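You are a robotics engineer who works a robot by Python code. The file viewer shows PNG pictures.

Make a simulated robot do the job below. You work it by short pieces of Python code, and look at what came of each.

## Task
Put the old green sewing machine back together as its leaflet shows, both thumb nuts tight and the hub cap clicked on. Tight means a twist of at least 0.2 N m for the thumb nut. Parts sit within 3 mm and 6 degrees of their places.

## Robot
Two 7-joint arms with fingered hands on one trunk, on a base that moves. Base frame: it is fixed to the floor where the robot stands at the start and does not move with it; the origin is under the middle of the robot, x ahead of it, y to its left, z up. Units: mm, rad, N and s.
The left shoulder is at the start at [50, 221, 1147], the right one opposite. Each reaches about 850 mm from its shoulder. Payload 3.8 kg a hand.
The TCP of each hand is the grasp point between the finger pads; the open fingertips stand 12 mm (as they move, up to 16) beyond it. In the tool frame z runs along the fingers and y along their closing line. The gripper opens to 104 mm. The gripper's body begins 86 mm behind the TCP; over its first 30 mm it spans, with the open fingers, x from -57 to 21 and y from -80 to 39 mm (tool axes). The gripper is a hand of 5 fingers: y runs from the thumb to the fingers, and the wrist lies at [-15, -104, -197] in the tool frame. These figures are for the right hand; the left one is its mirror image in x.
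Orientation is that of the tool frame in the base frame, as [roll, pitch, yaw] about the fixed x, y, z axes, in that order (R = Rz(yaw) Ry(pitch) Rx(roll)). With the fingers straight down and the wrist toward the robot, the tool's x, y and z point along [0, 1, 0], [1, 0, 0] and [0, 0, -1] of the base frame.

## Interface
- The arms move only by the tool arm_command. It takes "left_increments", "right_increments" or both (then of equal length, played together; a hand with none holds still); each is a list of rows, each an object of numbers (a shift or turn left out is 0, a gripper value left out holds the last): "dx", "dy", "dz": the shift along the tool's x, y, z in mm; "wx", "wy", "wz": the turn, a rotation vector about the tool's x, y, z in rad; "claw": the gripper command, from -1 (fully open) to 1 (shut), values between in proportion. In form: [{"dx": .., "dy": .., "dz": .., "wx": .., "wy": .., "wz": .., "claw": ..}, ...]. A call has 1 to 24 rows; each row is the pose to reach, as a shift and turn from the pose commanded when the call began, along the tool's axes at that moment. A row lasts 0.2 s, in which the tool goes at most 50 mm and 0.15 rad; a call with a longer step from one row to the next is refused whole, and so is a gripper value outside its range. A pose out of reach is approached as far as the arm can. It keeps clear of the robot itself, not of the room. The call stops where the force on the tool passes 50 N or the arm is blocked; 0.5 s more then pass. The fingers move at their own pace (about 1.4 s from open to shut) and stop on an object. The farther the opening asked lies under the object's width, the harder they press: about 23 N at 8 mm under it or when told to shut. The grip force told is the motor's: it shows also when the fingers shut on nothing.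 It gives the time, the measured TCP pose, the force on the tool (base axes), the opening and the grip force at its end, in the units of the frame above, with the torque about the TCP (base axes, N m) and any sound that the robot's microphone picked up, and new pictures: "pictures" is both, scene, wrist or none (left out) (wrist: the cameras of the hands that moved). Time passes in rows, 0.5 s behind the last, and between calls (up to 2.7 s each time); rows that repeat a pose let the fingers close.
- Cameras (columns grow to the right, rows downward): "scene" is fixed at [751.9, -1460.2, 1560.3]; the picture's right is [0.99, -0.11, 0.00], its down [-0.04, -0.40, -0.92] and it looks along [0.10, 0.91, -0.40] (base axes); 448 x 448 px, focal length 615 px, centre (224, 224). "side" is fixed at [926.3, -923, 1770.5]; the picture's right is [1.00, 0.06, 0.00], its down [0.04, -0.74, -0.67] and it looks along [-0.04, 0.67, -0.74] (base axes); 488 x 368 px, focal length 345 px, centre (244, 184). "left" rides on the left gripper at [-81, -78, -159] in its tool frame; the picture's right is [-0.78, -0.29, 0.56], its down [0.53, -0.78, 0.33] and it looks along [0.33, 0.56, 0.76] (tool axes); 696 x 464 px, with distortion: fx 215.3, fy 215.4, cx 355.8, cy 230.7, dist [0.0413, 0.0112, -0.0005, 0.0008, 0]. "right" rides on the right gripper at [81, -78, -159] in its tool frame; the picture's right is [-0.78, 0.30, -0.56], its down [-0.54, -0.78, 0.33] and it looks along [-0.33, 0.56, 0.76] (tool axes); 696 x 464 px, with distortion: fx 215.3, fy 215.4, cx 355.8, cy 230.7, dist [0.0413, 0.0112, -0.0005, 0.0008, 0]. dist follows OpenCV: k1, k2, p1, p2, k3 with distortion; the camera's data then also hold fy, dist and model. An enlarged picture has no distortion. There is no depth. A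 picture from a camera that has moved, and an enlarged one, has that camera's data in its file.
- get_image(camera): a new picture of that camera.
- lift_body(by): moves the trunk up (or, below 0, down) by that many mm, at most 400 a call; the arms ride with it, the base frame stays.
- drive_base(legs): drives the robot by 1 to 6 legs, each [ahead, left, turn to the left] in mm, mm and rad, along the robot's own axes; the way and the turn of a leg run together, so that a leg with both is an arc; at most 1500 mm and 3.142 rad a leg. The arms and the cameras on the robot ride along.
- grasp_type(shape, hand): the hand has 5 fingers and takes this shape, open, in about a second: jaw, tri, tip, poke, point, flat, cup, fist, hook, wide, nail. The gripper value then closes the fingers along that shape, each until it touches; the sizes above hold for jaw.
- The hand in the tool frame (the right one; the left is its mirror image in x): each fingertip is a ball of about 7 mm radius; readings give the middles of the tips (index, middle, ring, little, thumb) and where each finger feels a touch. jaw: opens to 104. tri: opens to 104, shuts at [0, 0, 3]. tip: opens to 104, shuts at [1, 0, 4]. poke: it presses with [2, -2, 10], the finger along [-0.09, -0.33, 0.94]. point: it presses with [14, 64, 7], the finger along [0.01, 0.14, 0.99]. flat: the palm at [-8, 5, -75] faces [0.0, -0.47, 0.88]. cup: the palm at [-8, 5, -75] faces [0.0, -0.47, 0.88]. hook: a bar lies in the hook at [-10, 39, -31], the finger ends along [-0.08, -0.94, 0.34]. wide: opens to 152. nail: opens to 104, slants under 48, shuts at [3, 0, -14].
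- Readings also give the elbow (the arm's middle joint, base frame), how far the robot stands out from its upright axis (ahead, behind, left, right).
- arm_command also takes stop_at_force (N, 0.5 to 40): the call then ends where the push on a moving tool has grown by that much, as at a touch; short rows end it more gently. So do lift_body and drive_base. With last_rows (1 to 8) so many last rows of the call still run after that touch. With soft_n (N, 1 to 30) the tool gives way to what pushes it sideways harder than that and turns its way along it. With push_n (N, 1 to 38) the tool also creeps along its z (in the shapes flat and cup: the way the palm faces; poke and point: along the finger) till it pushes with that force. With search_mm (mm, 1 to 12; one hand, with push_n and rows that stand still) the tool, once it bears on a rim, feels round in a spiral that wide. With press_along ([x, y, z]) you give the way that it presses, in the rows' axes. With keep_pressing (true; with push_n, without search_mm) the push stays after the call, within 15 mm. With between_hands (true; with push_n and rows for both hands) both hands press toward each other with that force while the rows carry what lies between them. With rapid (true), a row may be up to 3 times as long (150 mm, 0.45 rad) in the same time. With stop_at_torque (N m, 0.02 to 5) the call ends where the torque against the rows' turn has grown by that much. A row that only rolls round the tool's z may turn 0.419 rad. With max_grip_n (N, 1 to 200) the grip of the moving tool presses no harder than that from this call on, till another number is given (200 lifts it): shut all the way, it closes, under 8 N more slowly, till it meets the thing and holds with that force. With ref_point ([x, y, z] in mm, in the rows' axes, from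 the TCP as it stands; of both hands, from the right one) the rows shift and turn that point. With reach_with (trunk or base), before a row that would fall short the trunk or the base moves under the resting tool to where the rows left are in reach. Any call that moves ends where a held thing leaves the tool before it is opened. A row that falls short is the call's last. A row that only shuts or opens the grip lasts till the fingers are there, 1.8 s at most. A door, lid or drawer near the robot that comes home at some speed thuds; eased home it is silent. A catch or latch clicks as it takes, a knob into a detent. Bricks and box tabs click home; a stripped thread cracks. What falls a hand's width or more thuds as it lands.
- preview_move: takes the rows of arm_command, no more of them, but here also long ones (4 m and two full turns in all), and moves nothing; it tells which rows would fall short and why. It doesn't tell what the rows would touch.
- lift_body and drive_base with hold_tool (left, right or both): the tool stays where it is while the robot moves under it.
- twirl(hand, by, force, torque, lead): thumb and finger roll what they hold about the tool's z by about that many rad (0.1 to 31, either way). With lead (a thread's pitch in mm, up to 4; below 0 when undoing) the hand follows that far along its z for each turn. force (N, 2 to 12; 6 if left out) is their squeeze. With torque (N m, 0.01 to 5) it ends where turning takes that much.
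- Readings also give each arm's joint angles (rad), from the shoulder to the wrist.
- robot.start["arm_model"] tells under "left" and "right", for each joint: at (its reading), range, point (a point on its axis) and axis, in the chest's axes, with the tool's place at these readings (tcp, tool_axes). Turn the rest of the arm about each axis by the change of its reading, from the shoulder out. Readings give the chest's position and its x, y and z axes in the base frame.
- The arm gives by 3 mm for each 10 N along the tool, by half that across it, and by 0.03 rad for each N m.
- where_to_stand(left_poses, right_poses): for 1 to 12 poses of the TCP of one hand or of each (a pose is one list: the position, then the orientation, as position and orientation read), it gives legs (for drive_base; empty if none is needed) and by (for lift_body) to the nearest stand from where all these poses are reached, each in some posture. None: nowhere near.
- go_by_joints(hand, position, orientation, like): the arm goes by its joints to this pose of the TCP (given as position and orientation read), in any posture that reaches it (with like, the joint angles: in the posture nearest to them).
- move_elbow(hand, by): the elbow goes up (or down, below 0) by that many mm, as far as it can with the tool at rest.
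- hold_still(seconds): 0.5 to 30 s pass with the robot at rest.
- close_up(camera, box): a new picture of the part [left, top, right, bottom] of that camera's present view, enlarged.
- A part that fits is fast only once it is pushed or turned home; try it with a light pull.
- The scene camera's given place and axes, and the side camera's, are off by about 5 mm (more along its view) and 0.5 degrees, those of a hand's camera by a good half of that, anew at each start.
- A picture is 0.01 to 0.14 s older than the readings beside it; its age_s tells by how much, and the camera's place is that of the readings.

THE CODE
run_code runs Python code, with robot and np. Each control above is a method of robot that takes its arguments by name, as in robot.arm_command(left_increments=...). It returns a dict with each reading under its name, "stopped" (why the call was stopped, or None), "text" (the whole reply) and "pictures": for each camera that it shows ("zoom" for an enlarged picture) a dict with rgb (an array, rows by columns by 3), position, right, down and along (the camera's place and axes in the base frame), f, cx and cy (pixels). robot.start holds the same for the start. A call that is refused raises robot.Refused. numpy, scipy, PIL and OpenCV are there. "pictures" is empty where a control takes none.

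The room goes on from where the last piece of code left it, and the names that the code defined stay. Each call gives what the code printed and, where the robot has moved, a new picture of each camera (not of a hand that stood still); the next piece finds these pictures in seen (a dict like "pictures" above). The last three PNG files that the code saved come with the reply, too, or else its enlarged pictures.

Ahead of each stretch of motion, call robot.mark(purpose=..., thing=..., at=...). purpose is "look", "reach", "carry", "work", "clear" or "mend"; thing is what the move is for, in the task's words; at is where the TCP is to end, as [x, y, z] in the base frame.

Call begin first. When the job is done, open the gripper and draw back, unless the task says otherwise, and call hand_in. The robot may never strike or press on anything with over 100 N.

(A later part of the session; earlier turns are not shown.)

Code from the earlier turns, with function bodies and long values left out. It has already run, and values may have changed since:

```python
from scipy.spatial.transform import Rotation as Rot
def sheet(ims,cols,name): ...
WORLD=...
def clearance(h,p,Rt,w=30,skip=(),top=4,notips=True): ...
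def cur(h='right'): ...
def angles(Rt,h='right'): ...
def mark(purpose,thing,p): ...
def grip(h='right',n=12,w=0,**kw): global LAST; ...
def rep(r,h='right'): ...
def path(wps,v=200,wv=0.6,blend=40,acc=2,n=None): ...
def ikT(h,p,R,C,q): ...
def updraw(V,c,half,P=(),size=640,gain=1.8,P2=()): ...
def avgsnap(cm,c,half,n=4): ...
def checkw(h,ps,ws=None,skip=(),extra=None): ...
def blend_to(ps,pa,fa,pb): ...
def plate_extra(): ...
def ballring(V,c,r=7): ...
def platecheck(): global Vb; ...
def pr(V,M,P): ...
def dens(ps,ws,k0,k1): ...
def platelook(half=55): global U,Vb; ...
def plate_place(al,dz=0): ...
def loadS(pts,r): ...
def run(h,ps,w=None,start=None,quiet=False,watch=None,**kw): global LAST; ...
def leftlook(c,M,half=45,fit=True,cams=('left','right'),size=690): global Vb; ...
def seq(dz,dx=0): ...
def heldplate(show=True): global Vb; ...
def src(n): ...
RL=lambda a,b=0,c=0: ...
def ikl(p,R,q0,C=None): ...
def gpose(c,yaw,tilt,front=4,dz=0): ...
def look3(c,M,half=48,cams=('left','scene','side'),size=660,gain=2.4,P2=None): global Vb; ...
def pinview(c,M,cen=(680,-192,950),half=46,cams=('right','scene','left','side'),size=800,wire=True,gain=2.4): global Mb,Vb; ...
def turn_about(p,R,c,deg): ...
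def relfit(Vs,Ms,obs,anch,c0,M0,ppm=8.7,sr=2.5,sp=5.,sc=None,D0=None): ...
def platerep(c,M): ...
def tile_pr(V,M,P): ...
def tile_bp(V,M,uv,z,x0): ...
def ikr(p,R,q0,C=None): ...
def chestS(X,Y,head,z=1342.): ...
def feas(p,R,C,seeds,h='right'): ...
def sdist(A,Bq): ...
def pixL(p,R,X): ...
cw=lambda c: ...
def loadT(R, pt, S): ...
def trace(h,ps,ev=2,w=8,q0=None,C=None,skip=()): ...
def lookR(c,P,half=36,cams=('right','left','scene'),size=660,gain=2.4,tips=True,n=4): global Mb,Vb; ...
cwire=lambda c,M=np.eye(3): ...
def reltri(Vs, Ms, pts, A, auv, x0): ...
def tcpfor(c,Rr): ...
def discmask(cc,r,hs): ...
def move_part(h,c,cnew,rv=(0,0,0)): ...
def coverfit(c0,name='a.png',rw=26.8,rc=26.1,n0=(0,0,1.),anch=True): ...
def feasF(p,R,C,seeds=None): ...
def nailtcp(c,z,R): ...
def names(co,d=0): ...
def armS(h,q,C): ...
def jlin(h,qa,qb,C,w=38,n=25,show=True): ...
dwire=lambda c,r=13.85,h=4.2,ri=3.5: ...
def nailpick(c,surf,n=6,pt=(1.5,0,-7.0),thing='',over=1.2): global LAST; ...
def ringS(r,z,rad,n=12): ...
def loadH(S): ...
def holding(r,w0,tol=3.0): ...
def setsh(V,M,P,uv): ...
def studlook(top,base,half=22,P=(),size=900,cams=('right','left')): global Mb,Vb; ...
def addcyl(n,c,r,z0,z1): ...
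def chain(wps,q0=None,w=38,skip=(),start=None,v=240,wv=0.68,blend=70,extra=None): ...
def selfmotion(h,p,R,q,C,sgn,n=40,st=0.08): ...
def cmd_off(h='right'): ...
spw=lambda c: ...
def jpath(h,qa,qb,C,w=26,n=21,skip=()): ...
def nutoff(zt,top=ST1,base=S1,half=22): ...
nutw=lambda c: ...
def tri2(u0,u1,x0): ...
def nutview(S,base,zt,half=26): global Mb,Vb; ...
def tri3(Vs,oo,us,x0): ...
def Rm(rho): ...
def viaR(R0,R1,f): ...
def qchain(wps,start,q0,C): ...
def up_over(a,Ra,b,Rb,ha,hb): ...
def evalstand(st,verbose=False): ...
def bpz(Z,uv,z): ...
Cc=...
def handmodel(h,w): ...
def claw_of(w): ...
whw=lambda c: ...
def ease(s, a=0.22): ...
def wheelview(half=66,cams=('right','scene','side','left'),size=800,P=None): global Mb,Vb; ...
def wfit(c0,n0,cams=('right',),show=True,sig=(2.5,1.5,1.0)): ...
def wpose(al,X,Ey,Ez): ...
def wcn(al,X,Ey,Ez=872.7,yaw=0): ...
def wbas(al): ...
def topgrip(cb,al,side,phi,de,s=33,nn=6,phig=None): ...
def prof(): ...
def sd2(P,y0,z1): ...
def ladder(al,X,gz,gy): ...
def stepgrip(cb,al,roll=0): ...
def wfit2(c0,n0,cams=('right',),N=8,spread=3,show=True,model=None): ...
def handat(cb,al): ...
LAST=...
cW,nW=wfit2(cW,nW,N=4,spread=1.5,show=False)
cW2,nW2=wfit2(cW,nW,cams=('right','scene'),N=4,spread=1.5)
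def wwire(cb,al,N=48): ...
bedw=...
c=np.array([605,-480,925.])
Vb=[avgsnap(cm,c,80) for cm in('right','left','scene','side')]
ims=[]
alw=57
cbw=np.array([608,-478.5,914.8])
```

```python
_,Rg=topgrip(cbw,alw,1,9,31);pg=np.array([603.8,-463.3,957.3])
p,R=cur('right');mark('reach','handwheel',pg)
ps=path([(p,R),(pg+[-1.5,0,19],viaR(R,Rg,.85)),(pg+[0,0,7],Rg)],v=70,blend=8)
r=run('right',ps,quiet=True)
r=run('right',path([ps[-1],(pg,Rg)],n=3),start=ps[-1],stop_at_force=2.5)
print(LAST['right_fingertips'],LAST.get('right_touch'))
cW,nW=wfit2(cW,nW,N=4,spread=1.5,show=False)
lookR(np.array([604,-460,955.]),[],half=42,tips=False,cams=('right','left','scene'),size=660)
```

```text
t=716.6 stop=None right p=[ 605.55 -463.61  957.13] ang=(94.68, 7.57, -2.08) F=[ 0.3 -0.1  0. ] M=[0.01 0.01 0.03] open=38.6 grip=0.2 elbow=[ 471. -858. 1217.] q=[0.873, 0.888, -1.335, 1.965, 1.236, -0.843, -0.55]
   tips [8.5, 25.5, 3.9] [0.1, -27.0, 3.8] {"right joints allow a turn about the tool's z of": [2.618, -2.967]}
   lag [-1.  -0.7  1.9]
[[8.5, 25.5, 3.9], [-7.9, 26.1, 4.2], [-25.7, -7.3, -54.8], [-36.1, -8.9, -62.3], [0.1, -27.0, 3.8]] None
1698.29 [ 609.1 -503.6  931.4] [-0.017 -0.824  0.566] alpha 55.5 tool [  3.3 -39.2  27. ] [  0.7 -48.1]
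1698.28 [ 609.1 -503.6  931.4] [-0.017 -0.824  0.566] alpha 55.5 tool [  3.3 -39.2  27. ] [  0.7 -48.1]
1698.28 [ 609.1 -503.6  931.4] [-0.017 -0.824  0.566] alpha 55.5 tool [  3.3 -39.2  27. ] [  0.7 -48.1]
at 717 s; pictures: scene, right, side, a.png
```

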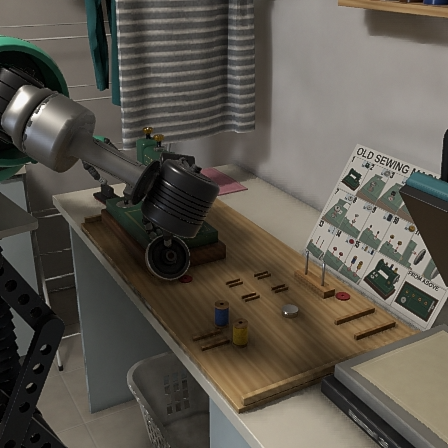

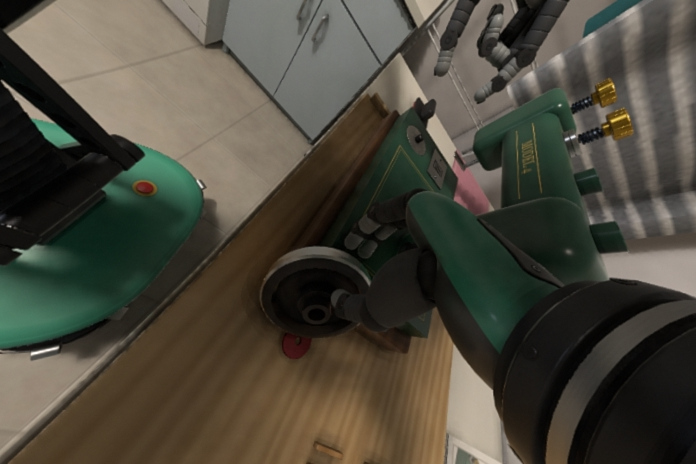

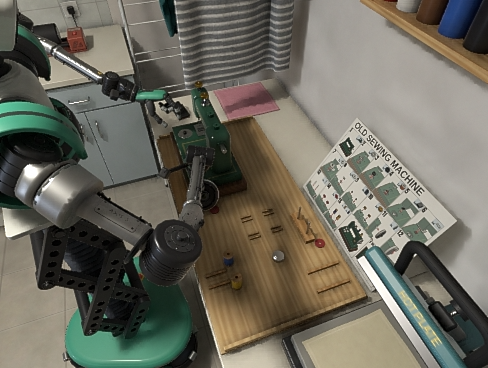

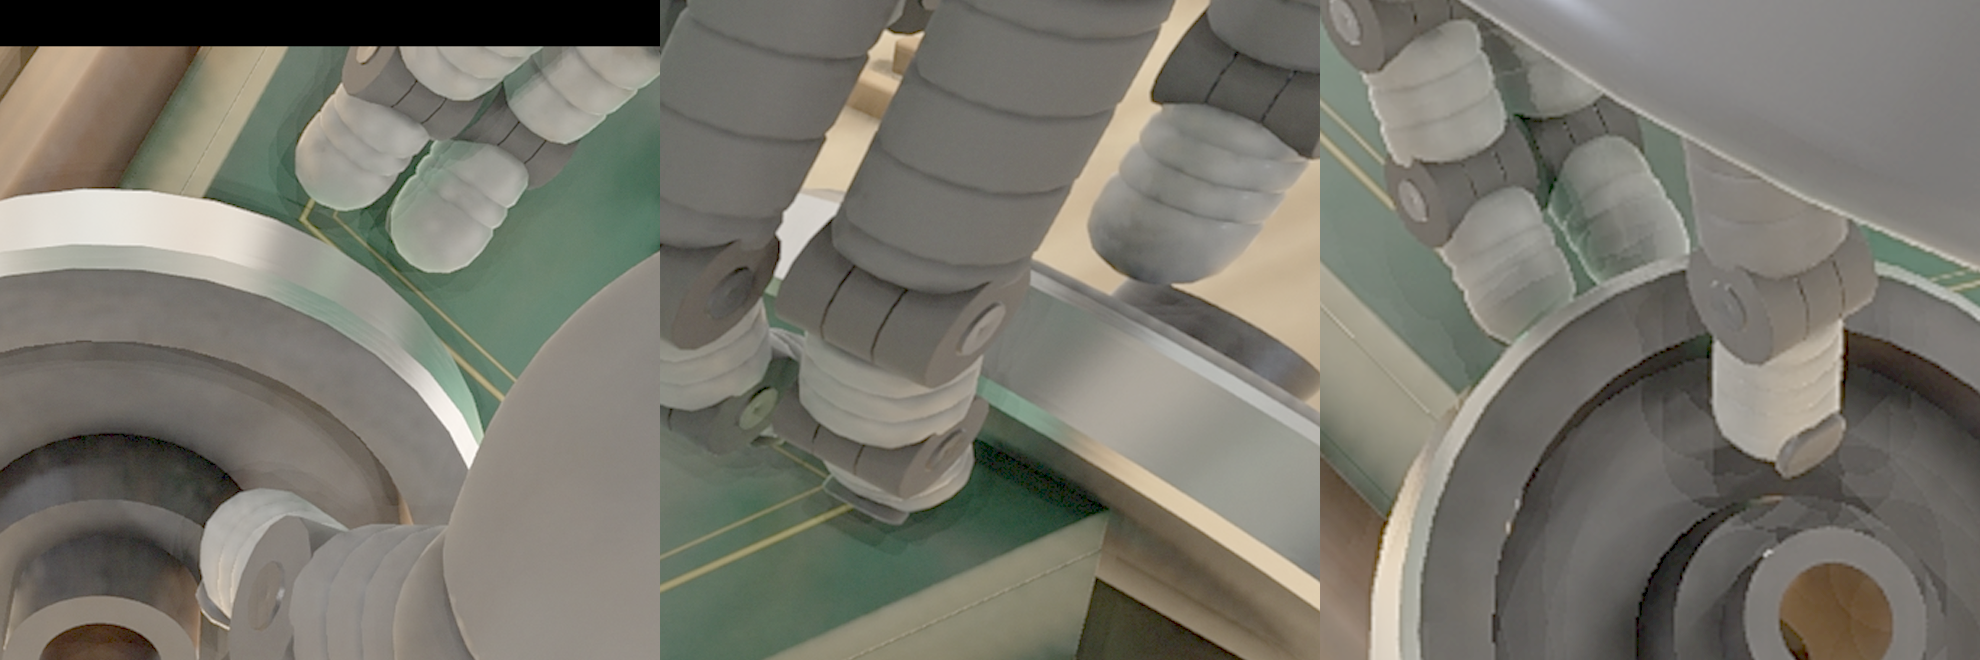

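```python
LAST=robot.arm_command(right_increments=[{'dy':1.8,'dz':.6,'claw':claw_of(33)},{'dy':3.6,'dz':1.5},{'dy':4.2,'dz':2.2}],stop_at_force=2.5);rep(LAST)
grip('right',10)
print(LAST['right_fingertips'],LAST.get('right_touch'))
cW,nW=wfit2(cW,nW,N=4,spread=1.5,show=False)
def inwheel(P):
    u_=np.array([0,0,1.])-nW*nW[2];u_/=np.linalg.norm(u_);d=np.asarray(P)-(cW-32*nW);return np.round([d@np.cross(u_,nW),d@u_,d@nW],1)
def gripinfo():
    p,R=cur('right')
    for nm_,i in(('idx',0),('mid',1),('thumb',4)):
        t=(LAST.get('right_touch') or [None]*5)[i];print(nm_,'ball',inwheel(p+R@np.array(LAST['right_fingertips'][i])),'touch',None if t is None else inwheel(p+R@np.array(t)))
gripinfo()
lookR(np.array([604,-460,955.]),[],half=42,tips=False,cams=('right','left','scene'),size=660)
```

```text
t=717.7 stop=None right p=[ 603.15 -459.24  955.45] ang=(94.76, 7.61, -2.12) F=[0.  0.1 1.7] M=[0.03 0.02 0.  ] open=31.8 grip=0.1 elbow=[ 471. -851. 1215.] q=[0.871, 0.873, -1.339, 1.953, 1.227, -0.841, -0.546]
   tips [8.3, 21.6, 3.8] [-0.7, -25.4, 3.1] {'right_touch': [[12.7, 23.4, 12.1], None, None, None, None], "right joints allow a turn about the tool's z of": [2.618, -2.967]}
   lag [ 1.1 -0.8  0.8]
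t=719.2 stop=None right p=[ 603.16 -459.46  954.88] ang=(94.72, 7.52, -2.05) F=[ 0.  -0.9  1. ] M=[0.1  0.05 0.04] open=16.1 grip=10.6 elbow=[ 471. -851. 1215.] q=[0.869, 0.873, -1.339, 1.951, 1.229, -0.84, -0.548]
   tips [8.0, 13.6, 3.8] [0.5, -17.4, 3.1] {'right_mean force': [-0.03, 0.23, 1.32], 'right_touch': [[10.2, 12.4, 6.0], [-8.0, 8.0, 1.6], None, None, [-1.6, -12.9, 0.2]], "right joints allow a turn about the tool's z of": [2.618, -2.967]}
   lag [ 1.8 -0.6  1.5]
[[8.0, 13.6, 3.8], [-8.7, 14.0, 4.0], [-23.8, -8.6, -59.5], [-36.2, -7.8, -66.6], [0.5, -17.4, 3.1]] [[10.2, 12.4, 6.0], [-8.0, 8.0, 1.6], None, None, [-1.6, -12.9, 0.2]]
1674.52 [ 607.1 -503.9  932.2] [-0.01  -0.822  0.569] alpha 55.3 tool [  2.9 -43.7  24.1] [  0.4 -48. ]
1674.36 [ 607.1 -503.9  932.2] [-0.01  -0.822  0.569] alpha 55.3 tool [  2.9 -43.8  24.1] [  0.4 -48. ]
1674.34 [ 607.1 -503.9  932.2] [-0.01  -0.822  0.569] alpha 55.3 tool [  2.9 -43.8  24.1] [  0.4 -48. ]
idx ball [-13.2  46.8  -5. ] touch [-14.9  44.   -5.1]
mid ball [ 3.3 49.6 -5.5] touch [ 2.9 48.2  0.8]
thumb ball [-2.9 31.9 21.4] touch [-1.7 37.1 19.2]
at 719 s; pictures: scene, right, side, a.png
```

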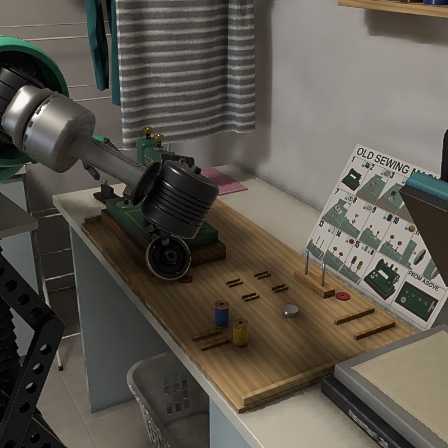

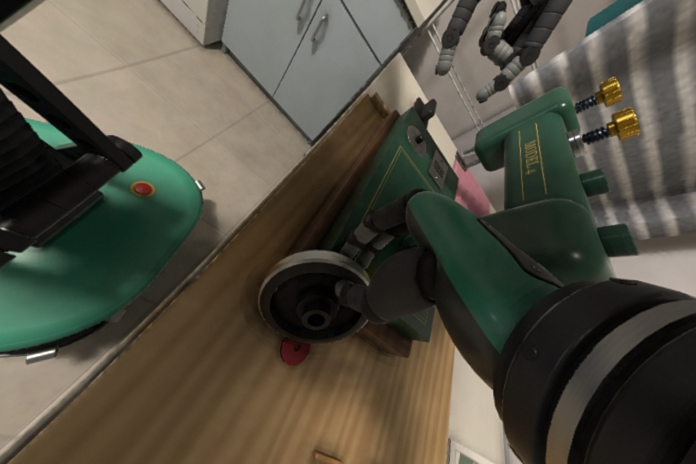

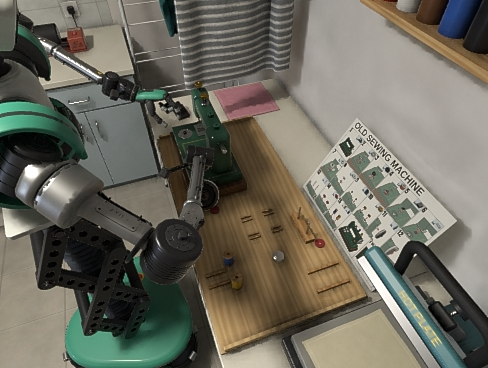

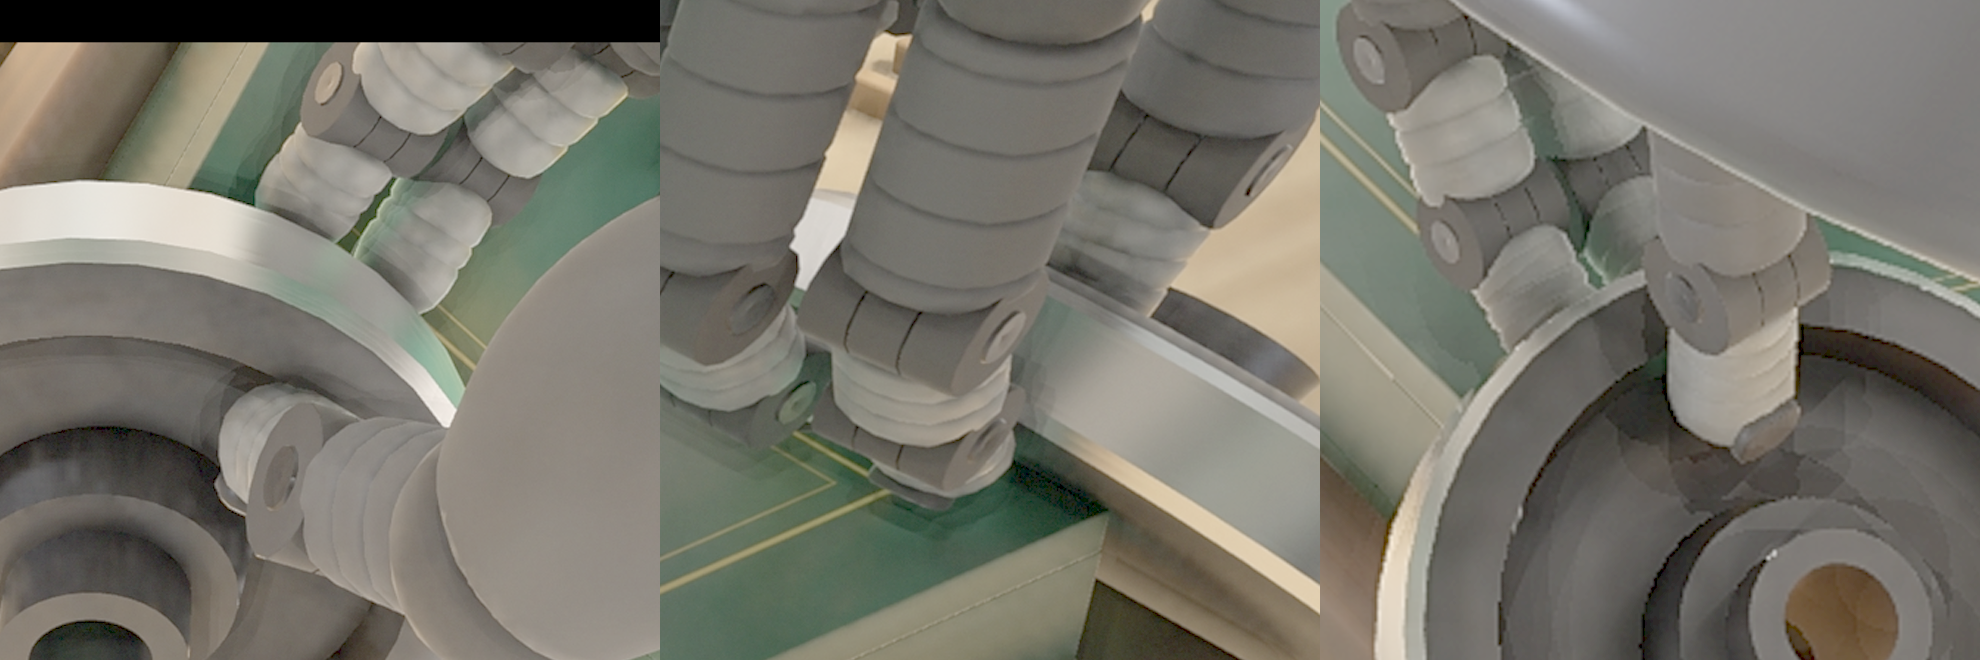

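```python
p,R=cur('right');al0=55.5;ex,u_,n_=wbas(al0);cbm=cW-32*nW;piv=cbm-52.25*u_+3*n_;print(piv.round(1))
Tc=p+R@np.array([-1.6,-12.5,0.2])
def tip_pose(da,deep=0):
    Rx=Rot.from_euler('x',da,degrees=True).as_matrix();Rh=Rot.from_euler('x',da*0.36,degrees=True).as_matrix()
    t=piv+Rx@(Tc-piv-deep*u_);return t+Rh@(p-Tc),Rh@R
sp=np.array([.3,.7]+[1]*7+[.8,.5,.25]);tt=np.cumsum(sp)/sp.sum()
ps=[tip_pose(29*t,deep=-0.6*(1-t)+2.5*t**3) for t in tt]
print(ps[-1][0].round(1),angles(ps[-1][1]));checkw('right',ps)
mark('work','handwheel',ps[-1][0])
r=run('right',ps,max_grip_n=7)
print(LAST['right_fingertips'],LAST.get('right_touch'))
n1=wbas(84.5)[2];c1=piv+Rot.from_euler('x',29,degrees=True).as_matrix()@(cW-piv)
cW,nW=wfit2(c1,n1,N=8,spread=3);gripinfo()
lookR(cW-20*nW+[0,0,20],[],half=62,tips=False,cams=('right','left','scene'),size=660)
```

```text
[ 607.4 -509.6  872.6]
[ 603.2 -504.7  962.6] (94.77, 8.39, 8.35)
12 rows; hand [16, 18, 20, 22, 23, 25, 26, 27, 29, 31, 32, 33] ('index/bed', 16.2) arm (119, 'pillar') ikerr 0.0 margin 0.51 end [ 0.76  1.09 -1.27  2.    1.56 -0.63 -0.92]
  steps 5 0.019 every row is in reach
t=722.1 stop=None right p=[ 604.21 -503.74  963.43] ang=(94.62, 8.29, 8.06) F=[-0.9  1.5 -0.2] M=[ 0.08 -0.05 -0.01] open=16.0 grip=6.6 elbow=[ 431. -904. 1237.] q=[0.761, 1.094, -1.262, 2.002, 1.557, -0.642, -0.901]
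   tips [9.1, 12.2, 4.0] [-0.1, -15.2, 2.4] {'right_touch': [[8.8, 8.0, 2.7], [-9.3, 8.3, 2.9], None, None, [-0.9, -11.1, -1.2]], "right joints allow a turn about the tool's z of": [2.793, -3.491]}
   lag [ 0.5 -1.5  1.1]
[[9.1, 12.2, 4.0], [-9.0, 12.5, 4.1], [-24.9, -4.3, -65.7], [-37.2, -6.2, -69.1], [-0.1, -15.2, 2.4]] [[8.8, 8.0, 2.7], [-9.3, 8.3, 2.9], None, None, [-0.9, -11.1, -1.2]]
1346.46 [ 608.3 -530.4  927.7] [ 0.006 -0.994  0.113] alpha 83.5 tool [  2.7 -31.7  31.5] [  2.1 -55.3]
1343.8 [ 608.5 -530.2  927.3] [ 0.011 -0.993  0.114] alpha 83.5 tool [  2.5 -31.5  32. ] [  1.8 -55.3]
1128.33 [ 616.1 -523.4  912.8] [ 0.078 -0.982  0.172] alpha 80.1 tool [ -3.4 -27.5  48.3] [ -2.5 -54.5]
idx ball [-13.3  36.4  -3. ] touch [-12.8  36.6   1.4]
mid ball [ 4.6 39.  -4. ] touch [ 5.1 39.2  0.4]
thumb ball [-2.4 32.4 23.5] touch [-2.4 37.  20.5]
at 722 s; pictures: scene, right, side, b.png, a.png
```

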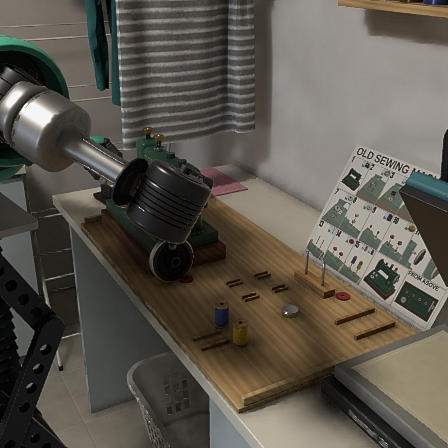

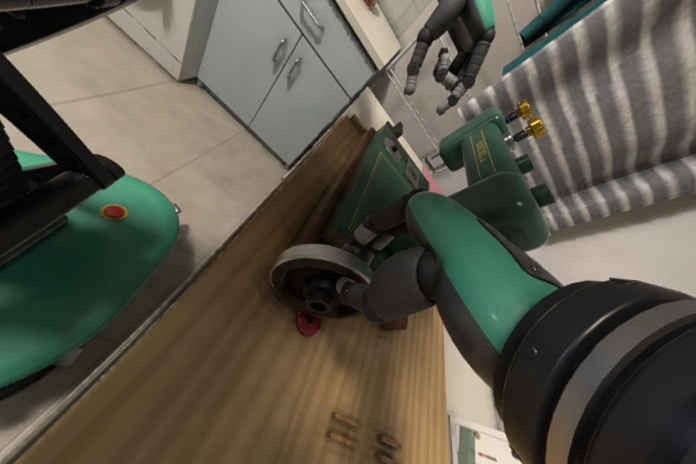

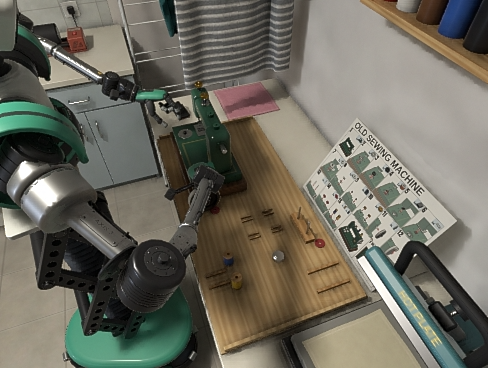

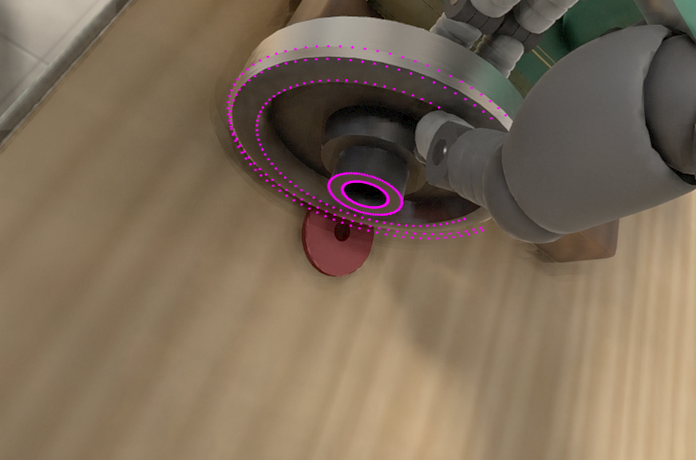

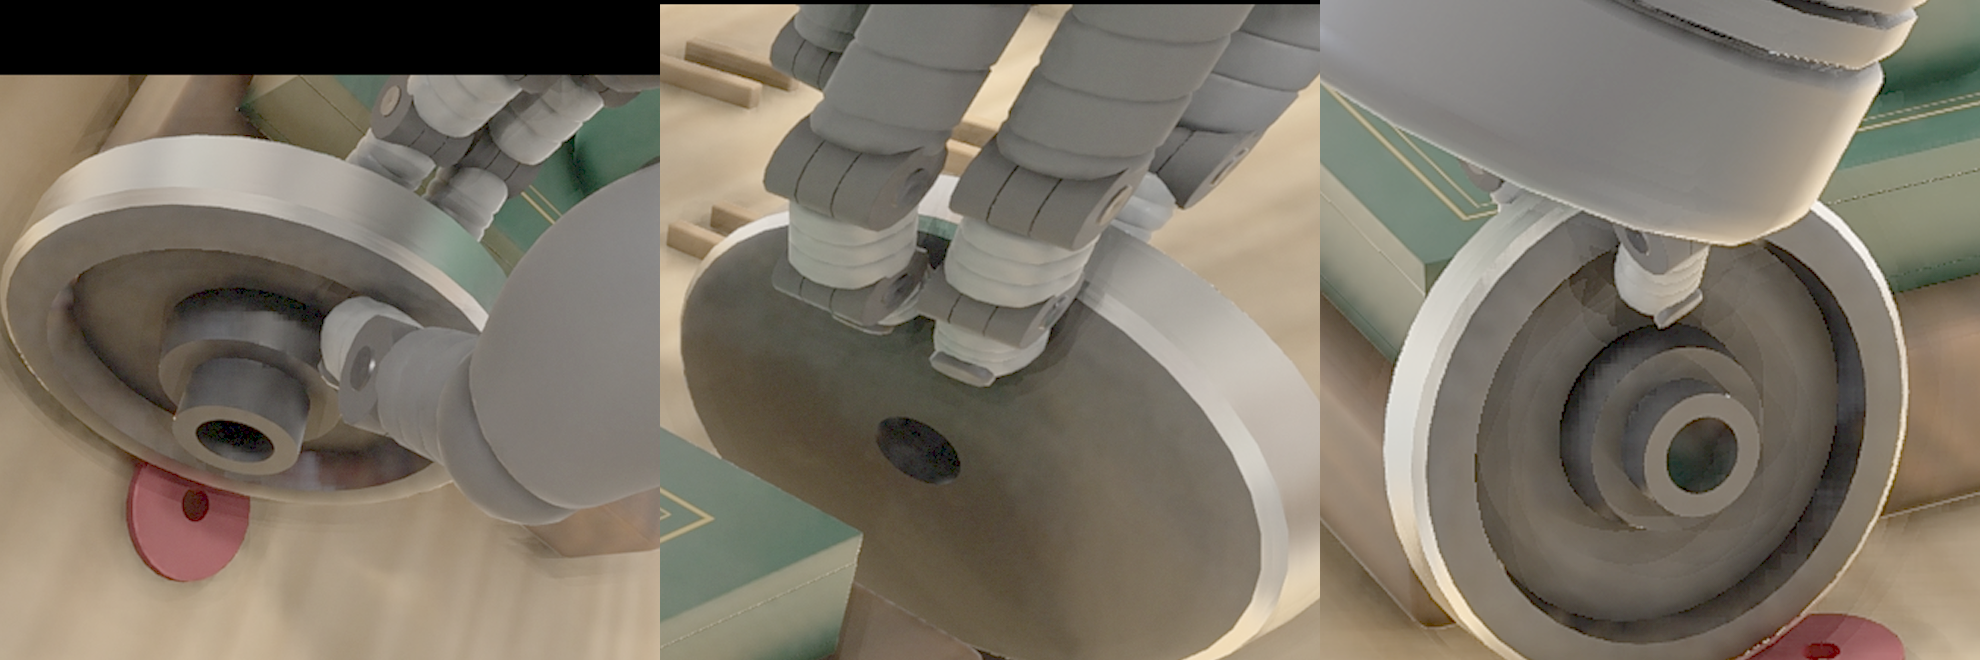

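```python
p,R=cur('right');u_=wbas(83.5)[1]
r=run('right',path([(p,R),(p-5*u_+[0,1.5,0],R)],n=3),max_grip_n=7)
grip('right',20)
print(LAST['right_fingertips'],LAST.get('right_touch'))
cW,nW=wfit2(cW,nW,N=5,spread=2,show=False);gripinfo()
lookR(cW-20*nW+[0,0,20],[],half=62,tips=False,cams=('right','left','scene'),size=660)
```

```text
t=723.2 stop=None right p=[ 602.68 -503.48  960.29] ang=(94.75, 8.21, 8.06) F=[-1.3  1.5  0.2] M=[ 0.06 -0.07  0.  ] open=16.3 grip=7.1 elbow=[ 430. -904. 1232.] q=[0.752, 1.084, -1.267, 1.99, 1.553, -0.637, -0.909]
   tips [8.0, 11.7, 2.9] [-1.3, -14.1, 1.6] {'right_touch': [[7.8, 7.2, 2.5], [-8.6, 6.1, 2.5], None, None, [-0.7, -10.9, -6.2]], "right joints allow a turn about the tool's z of": [2.967, -3.491]}
   lag [ 1.4 -0.9 -1. ]
t=723.8 stop=None right p=[ 602.21 -502.53  957.81] ang=(94.67, 8.2, 8.14) F=[-1.8  1.4 -1.5] M=[0.16 0.03 0.01] open=13.8 grip=20.2 elbow=[ 430. -901. 1233.] q=[0.75, 1.084, -1.267, 1.988, 1.555, -0.635, -0.913]
   tips [7.3, 11.1, 2.4] [0.6, -12.1, 2.2] {'right_mean force': [-1.4, 0.74, -0.31], 'right_touch': [[8.0, 6.9, 1.8], [-9.2, 6.7, 2.3], None, None, [-0.9, -10.2, -5.2]], "right joints allow a turn about the tool's z of": [2.967, -3.491]}
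   lag [ 1.8 -1.8  1.5]
[[7.3, 11.1, 2.4], [-8.6, 10.6, 3.2], [-24.9, -4.1, -64.9], [-37.2, -6.2, -69.1], [0.6, -12.1, 2.2]] [[8.0, 6.9, 1.8], [-9.2, 6.7, 2.3], None, None, [-0.9, -10.2, -5.2]]
1329.65 [ 606.  -530.3  928.4] [ 0.013 -0.993  0.117] alpha 83.3 tool [  2.1 -31.8  25.1] [  1.7 -55.2]
1329.41 [ 606.  -530.2  928.3] [ 0.013 -0.993  0.117] alpha 83.3 tool [  2.1 -31.8  25.2] [  1.7 -55.2]
1329.36 [ 606.  -530.2  928.3] [ 0.013 -0.993  0.117] alpha 83.3 tool [  2.1 -31.8  25.2] [  1.8 -55.2]
idx ball [-11.   31.9  -3.2] touch [-11.5  31.3   1. ]
mid ball [ 4.8 33.3 -3.5] touch [ 5.6 33.3  0.5]
thumb ball [-2.9 27.1 19. ] touch [-2.5 34.9 19. ]
at 724 s; pictures: scene, right, side, a.png
```

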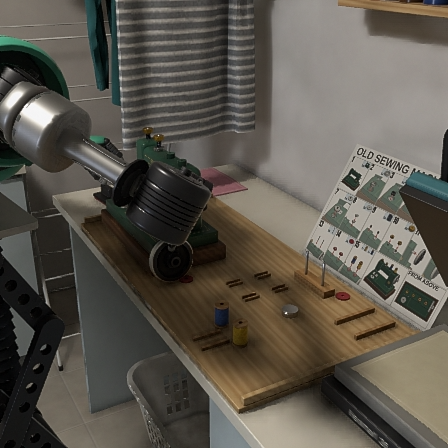

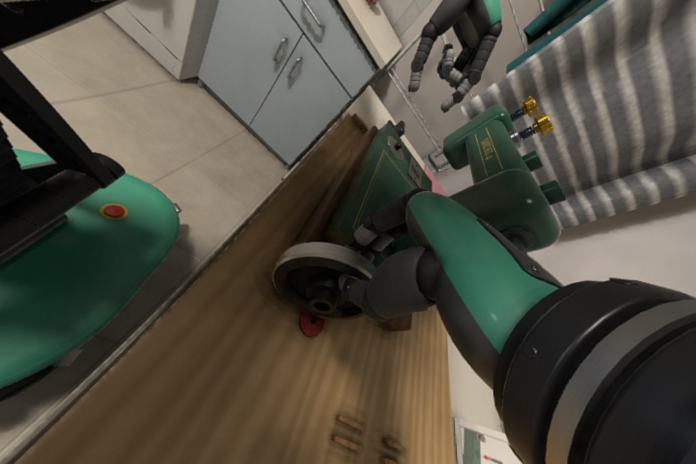

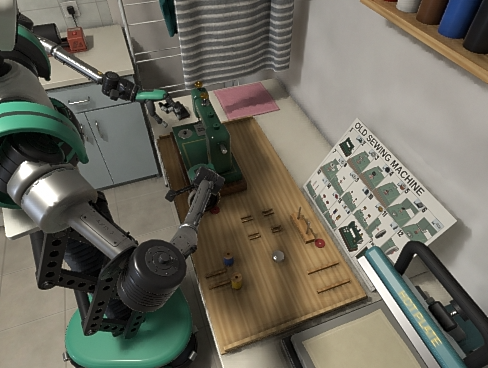

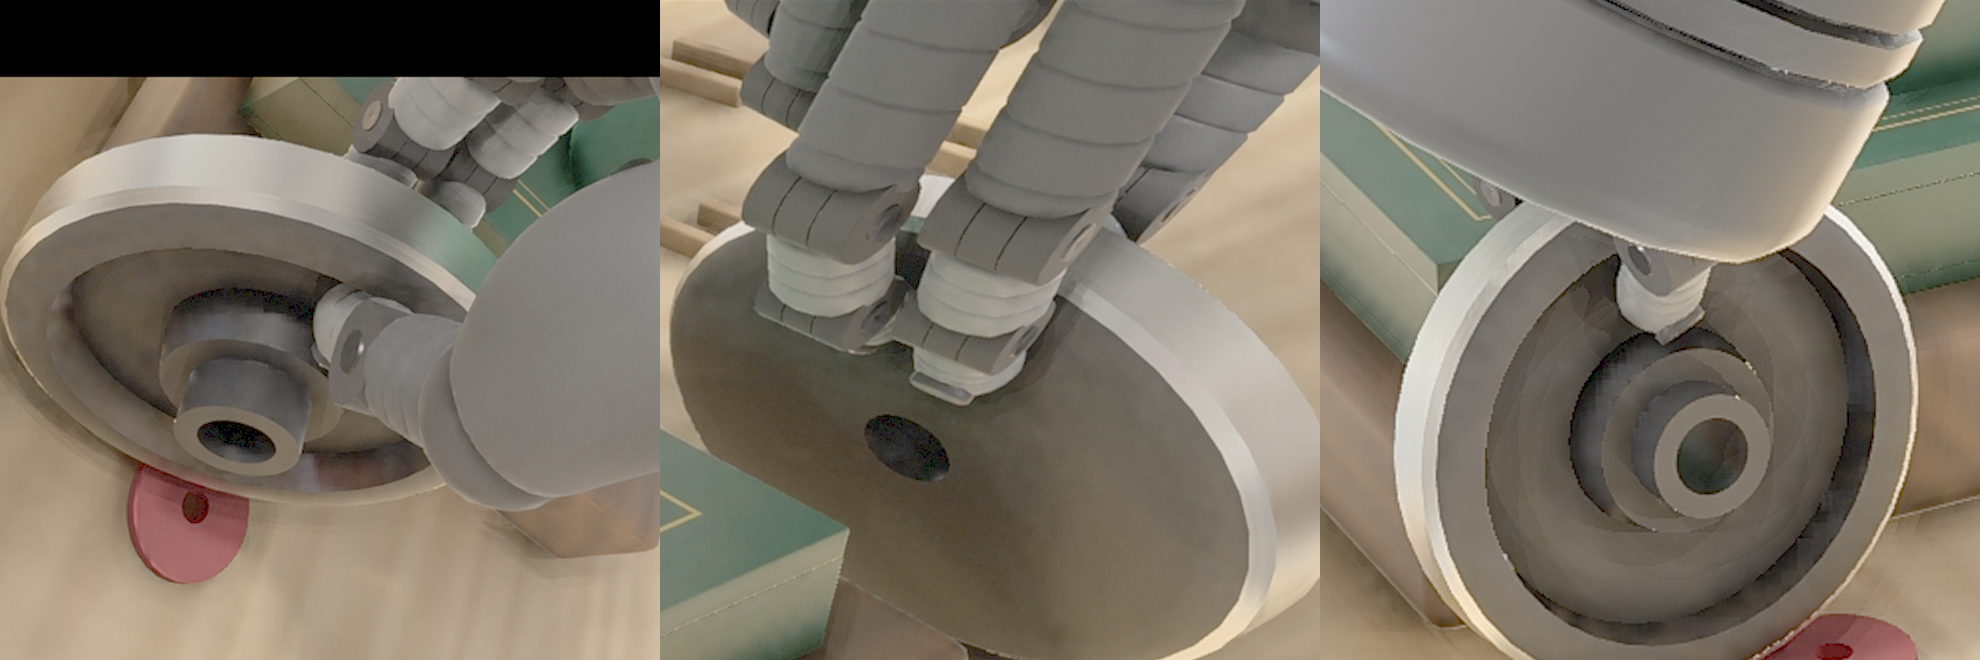

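```python
p,R=cur('right');ctl=R.T@(cW-p);ntl=R.T@nW;cbl=ctl-32*ntl
def wheel_to(cb,R0,phi=0,n=(0,-1,0)):
    n0=R0@ntl;n=np.array(n,float);ax=np.cross(n0,n);Rr=Rot.from_rotvec(ax/max(np.linalg.norm(ax),1e-9)*np.arccos(np.clip(n0@n,-1,1))).as_matrix()
    R1=Rot.from_euler('y',phi,degrees=True).as_matrix()@Rr@R0;return np.array(cb)-R1@cbl,R1
cb_=p+R@cbl
tg=wheel_to(cb_+[0,-1,15],R,4);print(tg[0].round(1),angles(tg[1]))
mark('carry','handwheel',[697.5,-490,1096])
r=run('right',path([(p,R),(p+[0,0,7],R),tg],n=7,blend=5))
print(LAST['right_fingertips'],LAST.get('right_touch'))
p1,R1=cur('right');cW,nW=wfit2(p1+R1@ctl,R1@ntl,N=5,spread=2);gripinfo()
```

```text
[ 604.4 -507.3  972.3] (92.95, 4.59, 15.1)
t=725.7 stop=None right p=[ 605.75 -509.37  972.27] ang=(92.82, 4.92, 15.34) F=[-0.4 -0.  -5.1] M=[ 0.03  0.03 -0.02] open=11.9 grip=20.6 elbow=[ 421. -908. 1236.] q=[0.684, 1.122, -1.183, 1.951, 1.847, -0.62, -1.133]
   tips [7.3, 11.1, 2.4] [0.6, -12.1, 2.2] {'right_touch': [[7.9, 6.4, 2.2], [-9.2, 5.4, 2.6], None, None, [-0.9, -8.6, -1.6]], "right joints allow a turn about the tool's z of": [0.349, -2.793]}
   lag [0.6 0.4 1.4]
[[7.3, 11.1, 2.4], [-9.7, 11.2, 2.5], [-25.4, -4.1, -65.5], [-37.2, -6.2, -69.1], [0.6, -12.1, 2.2]] [[7.9, 6.4, 2.2], [-9.2, 5.4, 2.6], None, None, [-0.9, -8.6, -1.6]]
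1398.31 [ 606.4 -536.2  941.3] [ 0.005 -0.998  0.065] alpha 86.3 tool [  2.6 -34.1  22.6] [  0.9 -54.1]
1385.78 [ 606.3 -536.4  941.7] [-0.004 -0.999  0.052] alpha 87.0 tool [  2.7 -34.2  22.2] [  1.5 -54.3]
1385.67 [ 606.3 -536.4  941.6] [-0.005 -0.999  0.051] alpha 87.1 tool [  2.7 -34.2  22.3] [  1.6 -54.3]
idx ball [-8.1 33.4 -3.9] touch [-8.5 32.   0.6]
mid ball [ 8.8 34.8 -4.3] touch [ 8.6 32.7  1.1]
thumb ball [-0.5 26.6 17.9] touch [ 0.6 31.4 15.8]
at 726 s; pictures: scene, right, side, b.png
```

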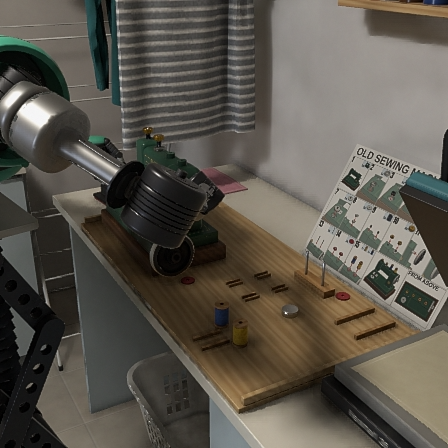

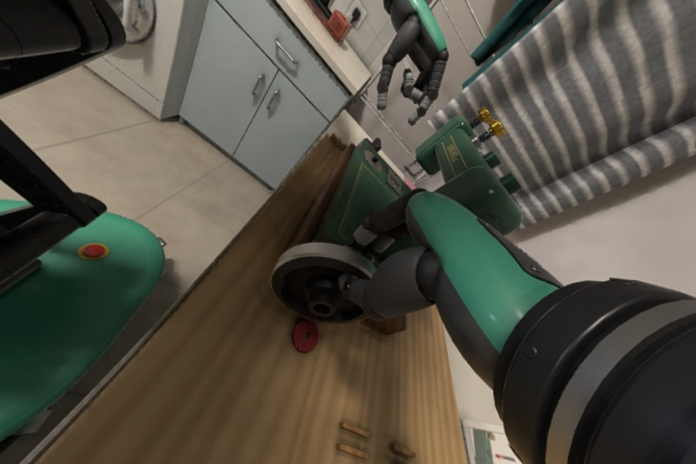

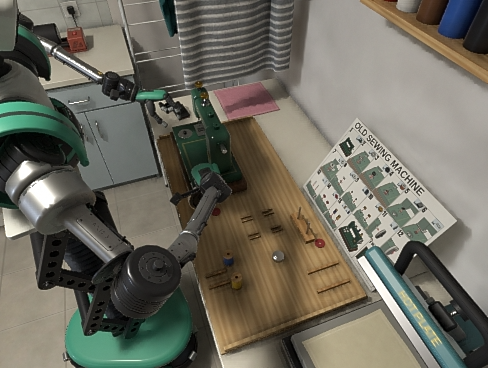

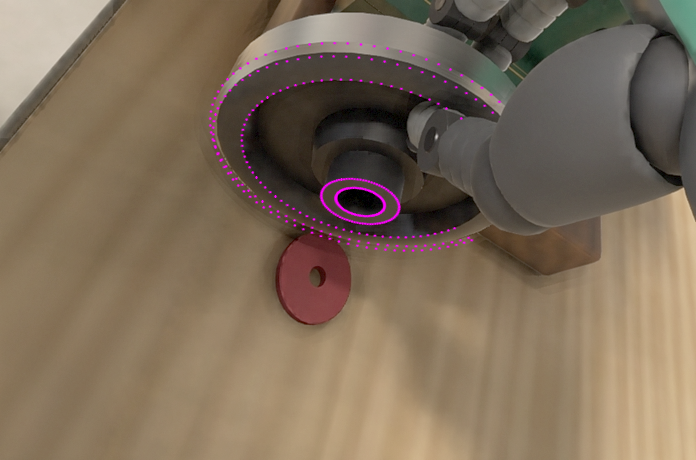

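```python
p,R=cur('right');ctl=R.T@(cW-p);ntl=R.T@nW;cbl=ctl-32*ntl;cb_=p+R@cbl
tg=wheel_to([697.5,-480.5,1062.5],R,0);print(tg[0].round(1),angles(tg[1]))
wps=[(p+[8,2,40],viaR(R,tg[1],.3)),(tg[0]+[-14,-16,-14],viaR(R,tg[1],.95)),tg]
ps,Q,info=chain(wps,w=14,v=110,blend=40);print(info)
ex,u_,n_=wbas(90);tt=np.linspace(0,6.283,24,endpoint=False)
ring=np.array([tg[1].T@(np.array([697.5,-480.5,1062.5])+10*n_+42*(np.cos(t)*ex+np.sin(t)*u_)-tg[0]) for t in tt]);ring=np.c_[ring,np.full(24,12)]
checkw('right',ps,extra=ring)
mark('carry','handwheel',tg[0])
r=run('right',ps)
print(LAST['right_fingertips'],LAST.get('right_touch'))
p1,R1=cur('right');cW,nW=wfit2(p1+R1@ctl,R1@ntl,N=5,spread=1.5,show=False);gripinfo()
lookR(np.array([697.5,-485,1066]),[],half=62,tips=False,cams=('right','left','scene','side'),size=800)
```

```text
[ 696.9 -487.7 1095.1] (92.6, 5.1, 19.07)
{'n': 12, 'err': 0.1, 'm': 0.54, 'dq': 0.04, 'q6min': 0.62, 'arm': (190, 'shaft'), 'hand': ('tips/shaft', 18.5), 'end': [0.93, 0.99, -1.06, 1.76, 1.98, -0.88, -1.05]}
12 rows; hand [15, 25, 30, 38, 36, 29, 25, 19, 18, 19, 20, 20] ('load/feltA', 15.6) arm (190, 'shaft') ikerr 0.1 margin 0.53 end [ 0.94  0.99 -1.06  1.77  1.97 -0.88 -1.04]
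  steps 20 0.01 every row is in reach
t=728.2 stop=None right p=[ 698.28 -486.36 1096.08] ang=(92.9, 5.1, 18.99) F=[ 0.  -0.4 -4.1] M=[-0.01  0.06  0.03] open=11.6 grip=20.7 elbow=[ 470. -879. 1251.] q=[0.948, 0.986, -1.061, 1.761, 1.977, -0.892, -1.044]
   tips [7.9, 10.4, 3.4] [-1.0, -11.7, 1.8] {'right_touch': [[7.8, 6.6, 2.0], [-8.2, 5.3, 2.2], None, None, [-0.4, -9.0, -1.6]], "right joints allow a turn about the tool's z of": [0.524, -2.443]}
   lag [-0.5 -0.6  0.6]
[[7.9, 10.4, 3.4], [-9.1, 11.1, 3.5], [-25.4, -4.1, -65.5], [-37.2, -6.2, -69.1], [-1.0, -11.7, 1.8]] [[7.8, 6.6, 2.0], [-8.2, 5.3, 2.2], None, None, [-0.4, -9.0, -1.6]]
1626.61 [ 700.9 -511.4 1063.2] [ 0.035 -0.999  0.005] alpha 89.7 tool [  0.7 -34.5  22.9] [ -0.8 -54.1]
1626.61 [ 700.9 -511.4 1063.2] [ 0.035 -0.999  0.005] alpha 89.7 tool [  0.7 -34.5  22.9] [ -0.8 -54.1]
1626.61 [ 700.9 -511.4 1063.2] [ 0.035 -0.999  0.005] alpha 89.7 tool [  0.7 -34.5  22.9] [ -0.8 -54.1]
idx ball [-9.5 32.5 -4.1] touch [-9.4 32.6 -0. ]
mid ball [ 7.5 34.1 -4.5] touch [ 6.5 33.3  1.4]
thumb ball [-0.4 27.5 17.4] touch [-1.3 31.5 16. ]
at 728 s; pictures: scene, right, side, a.png
```

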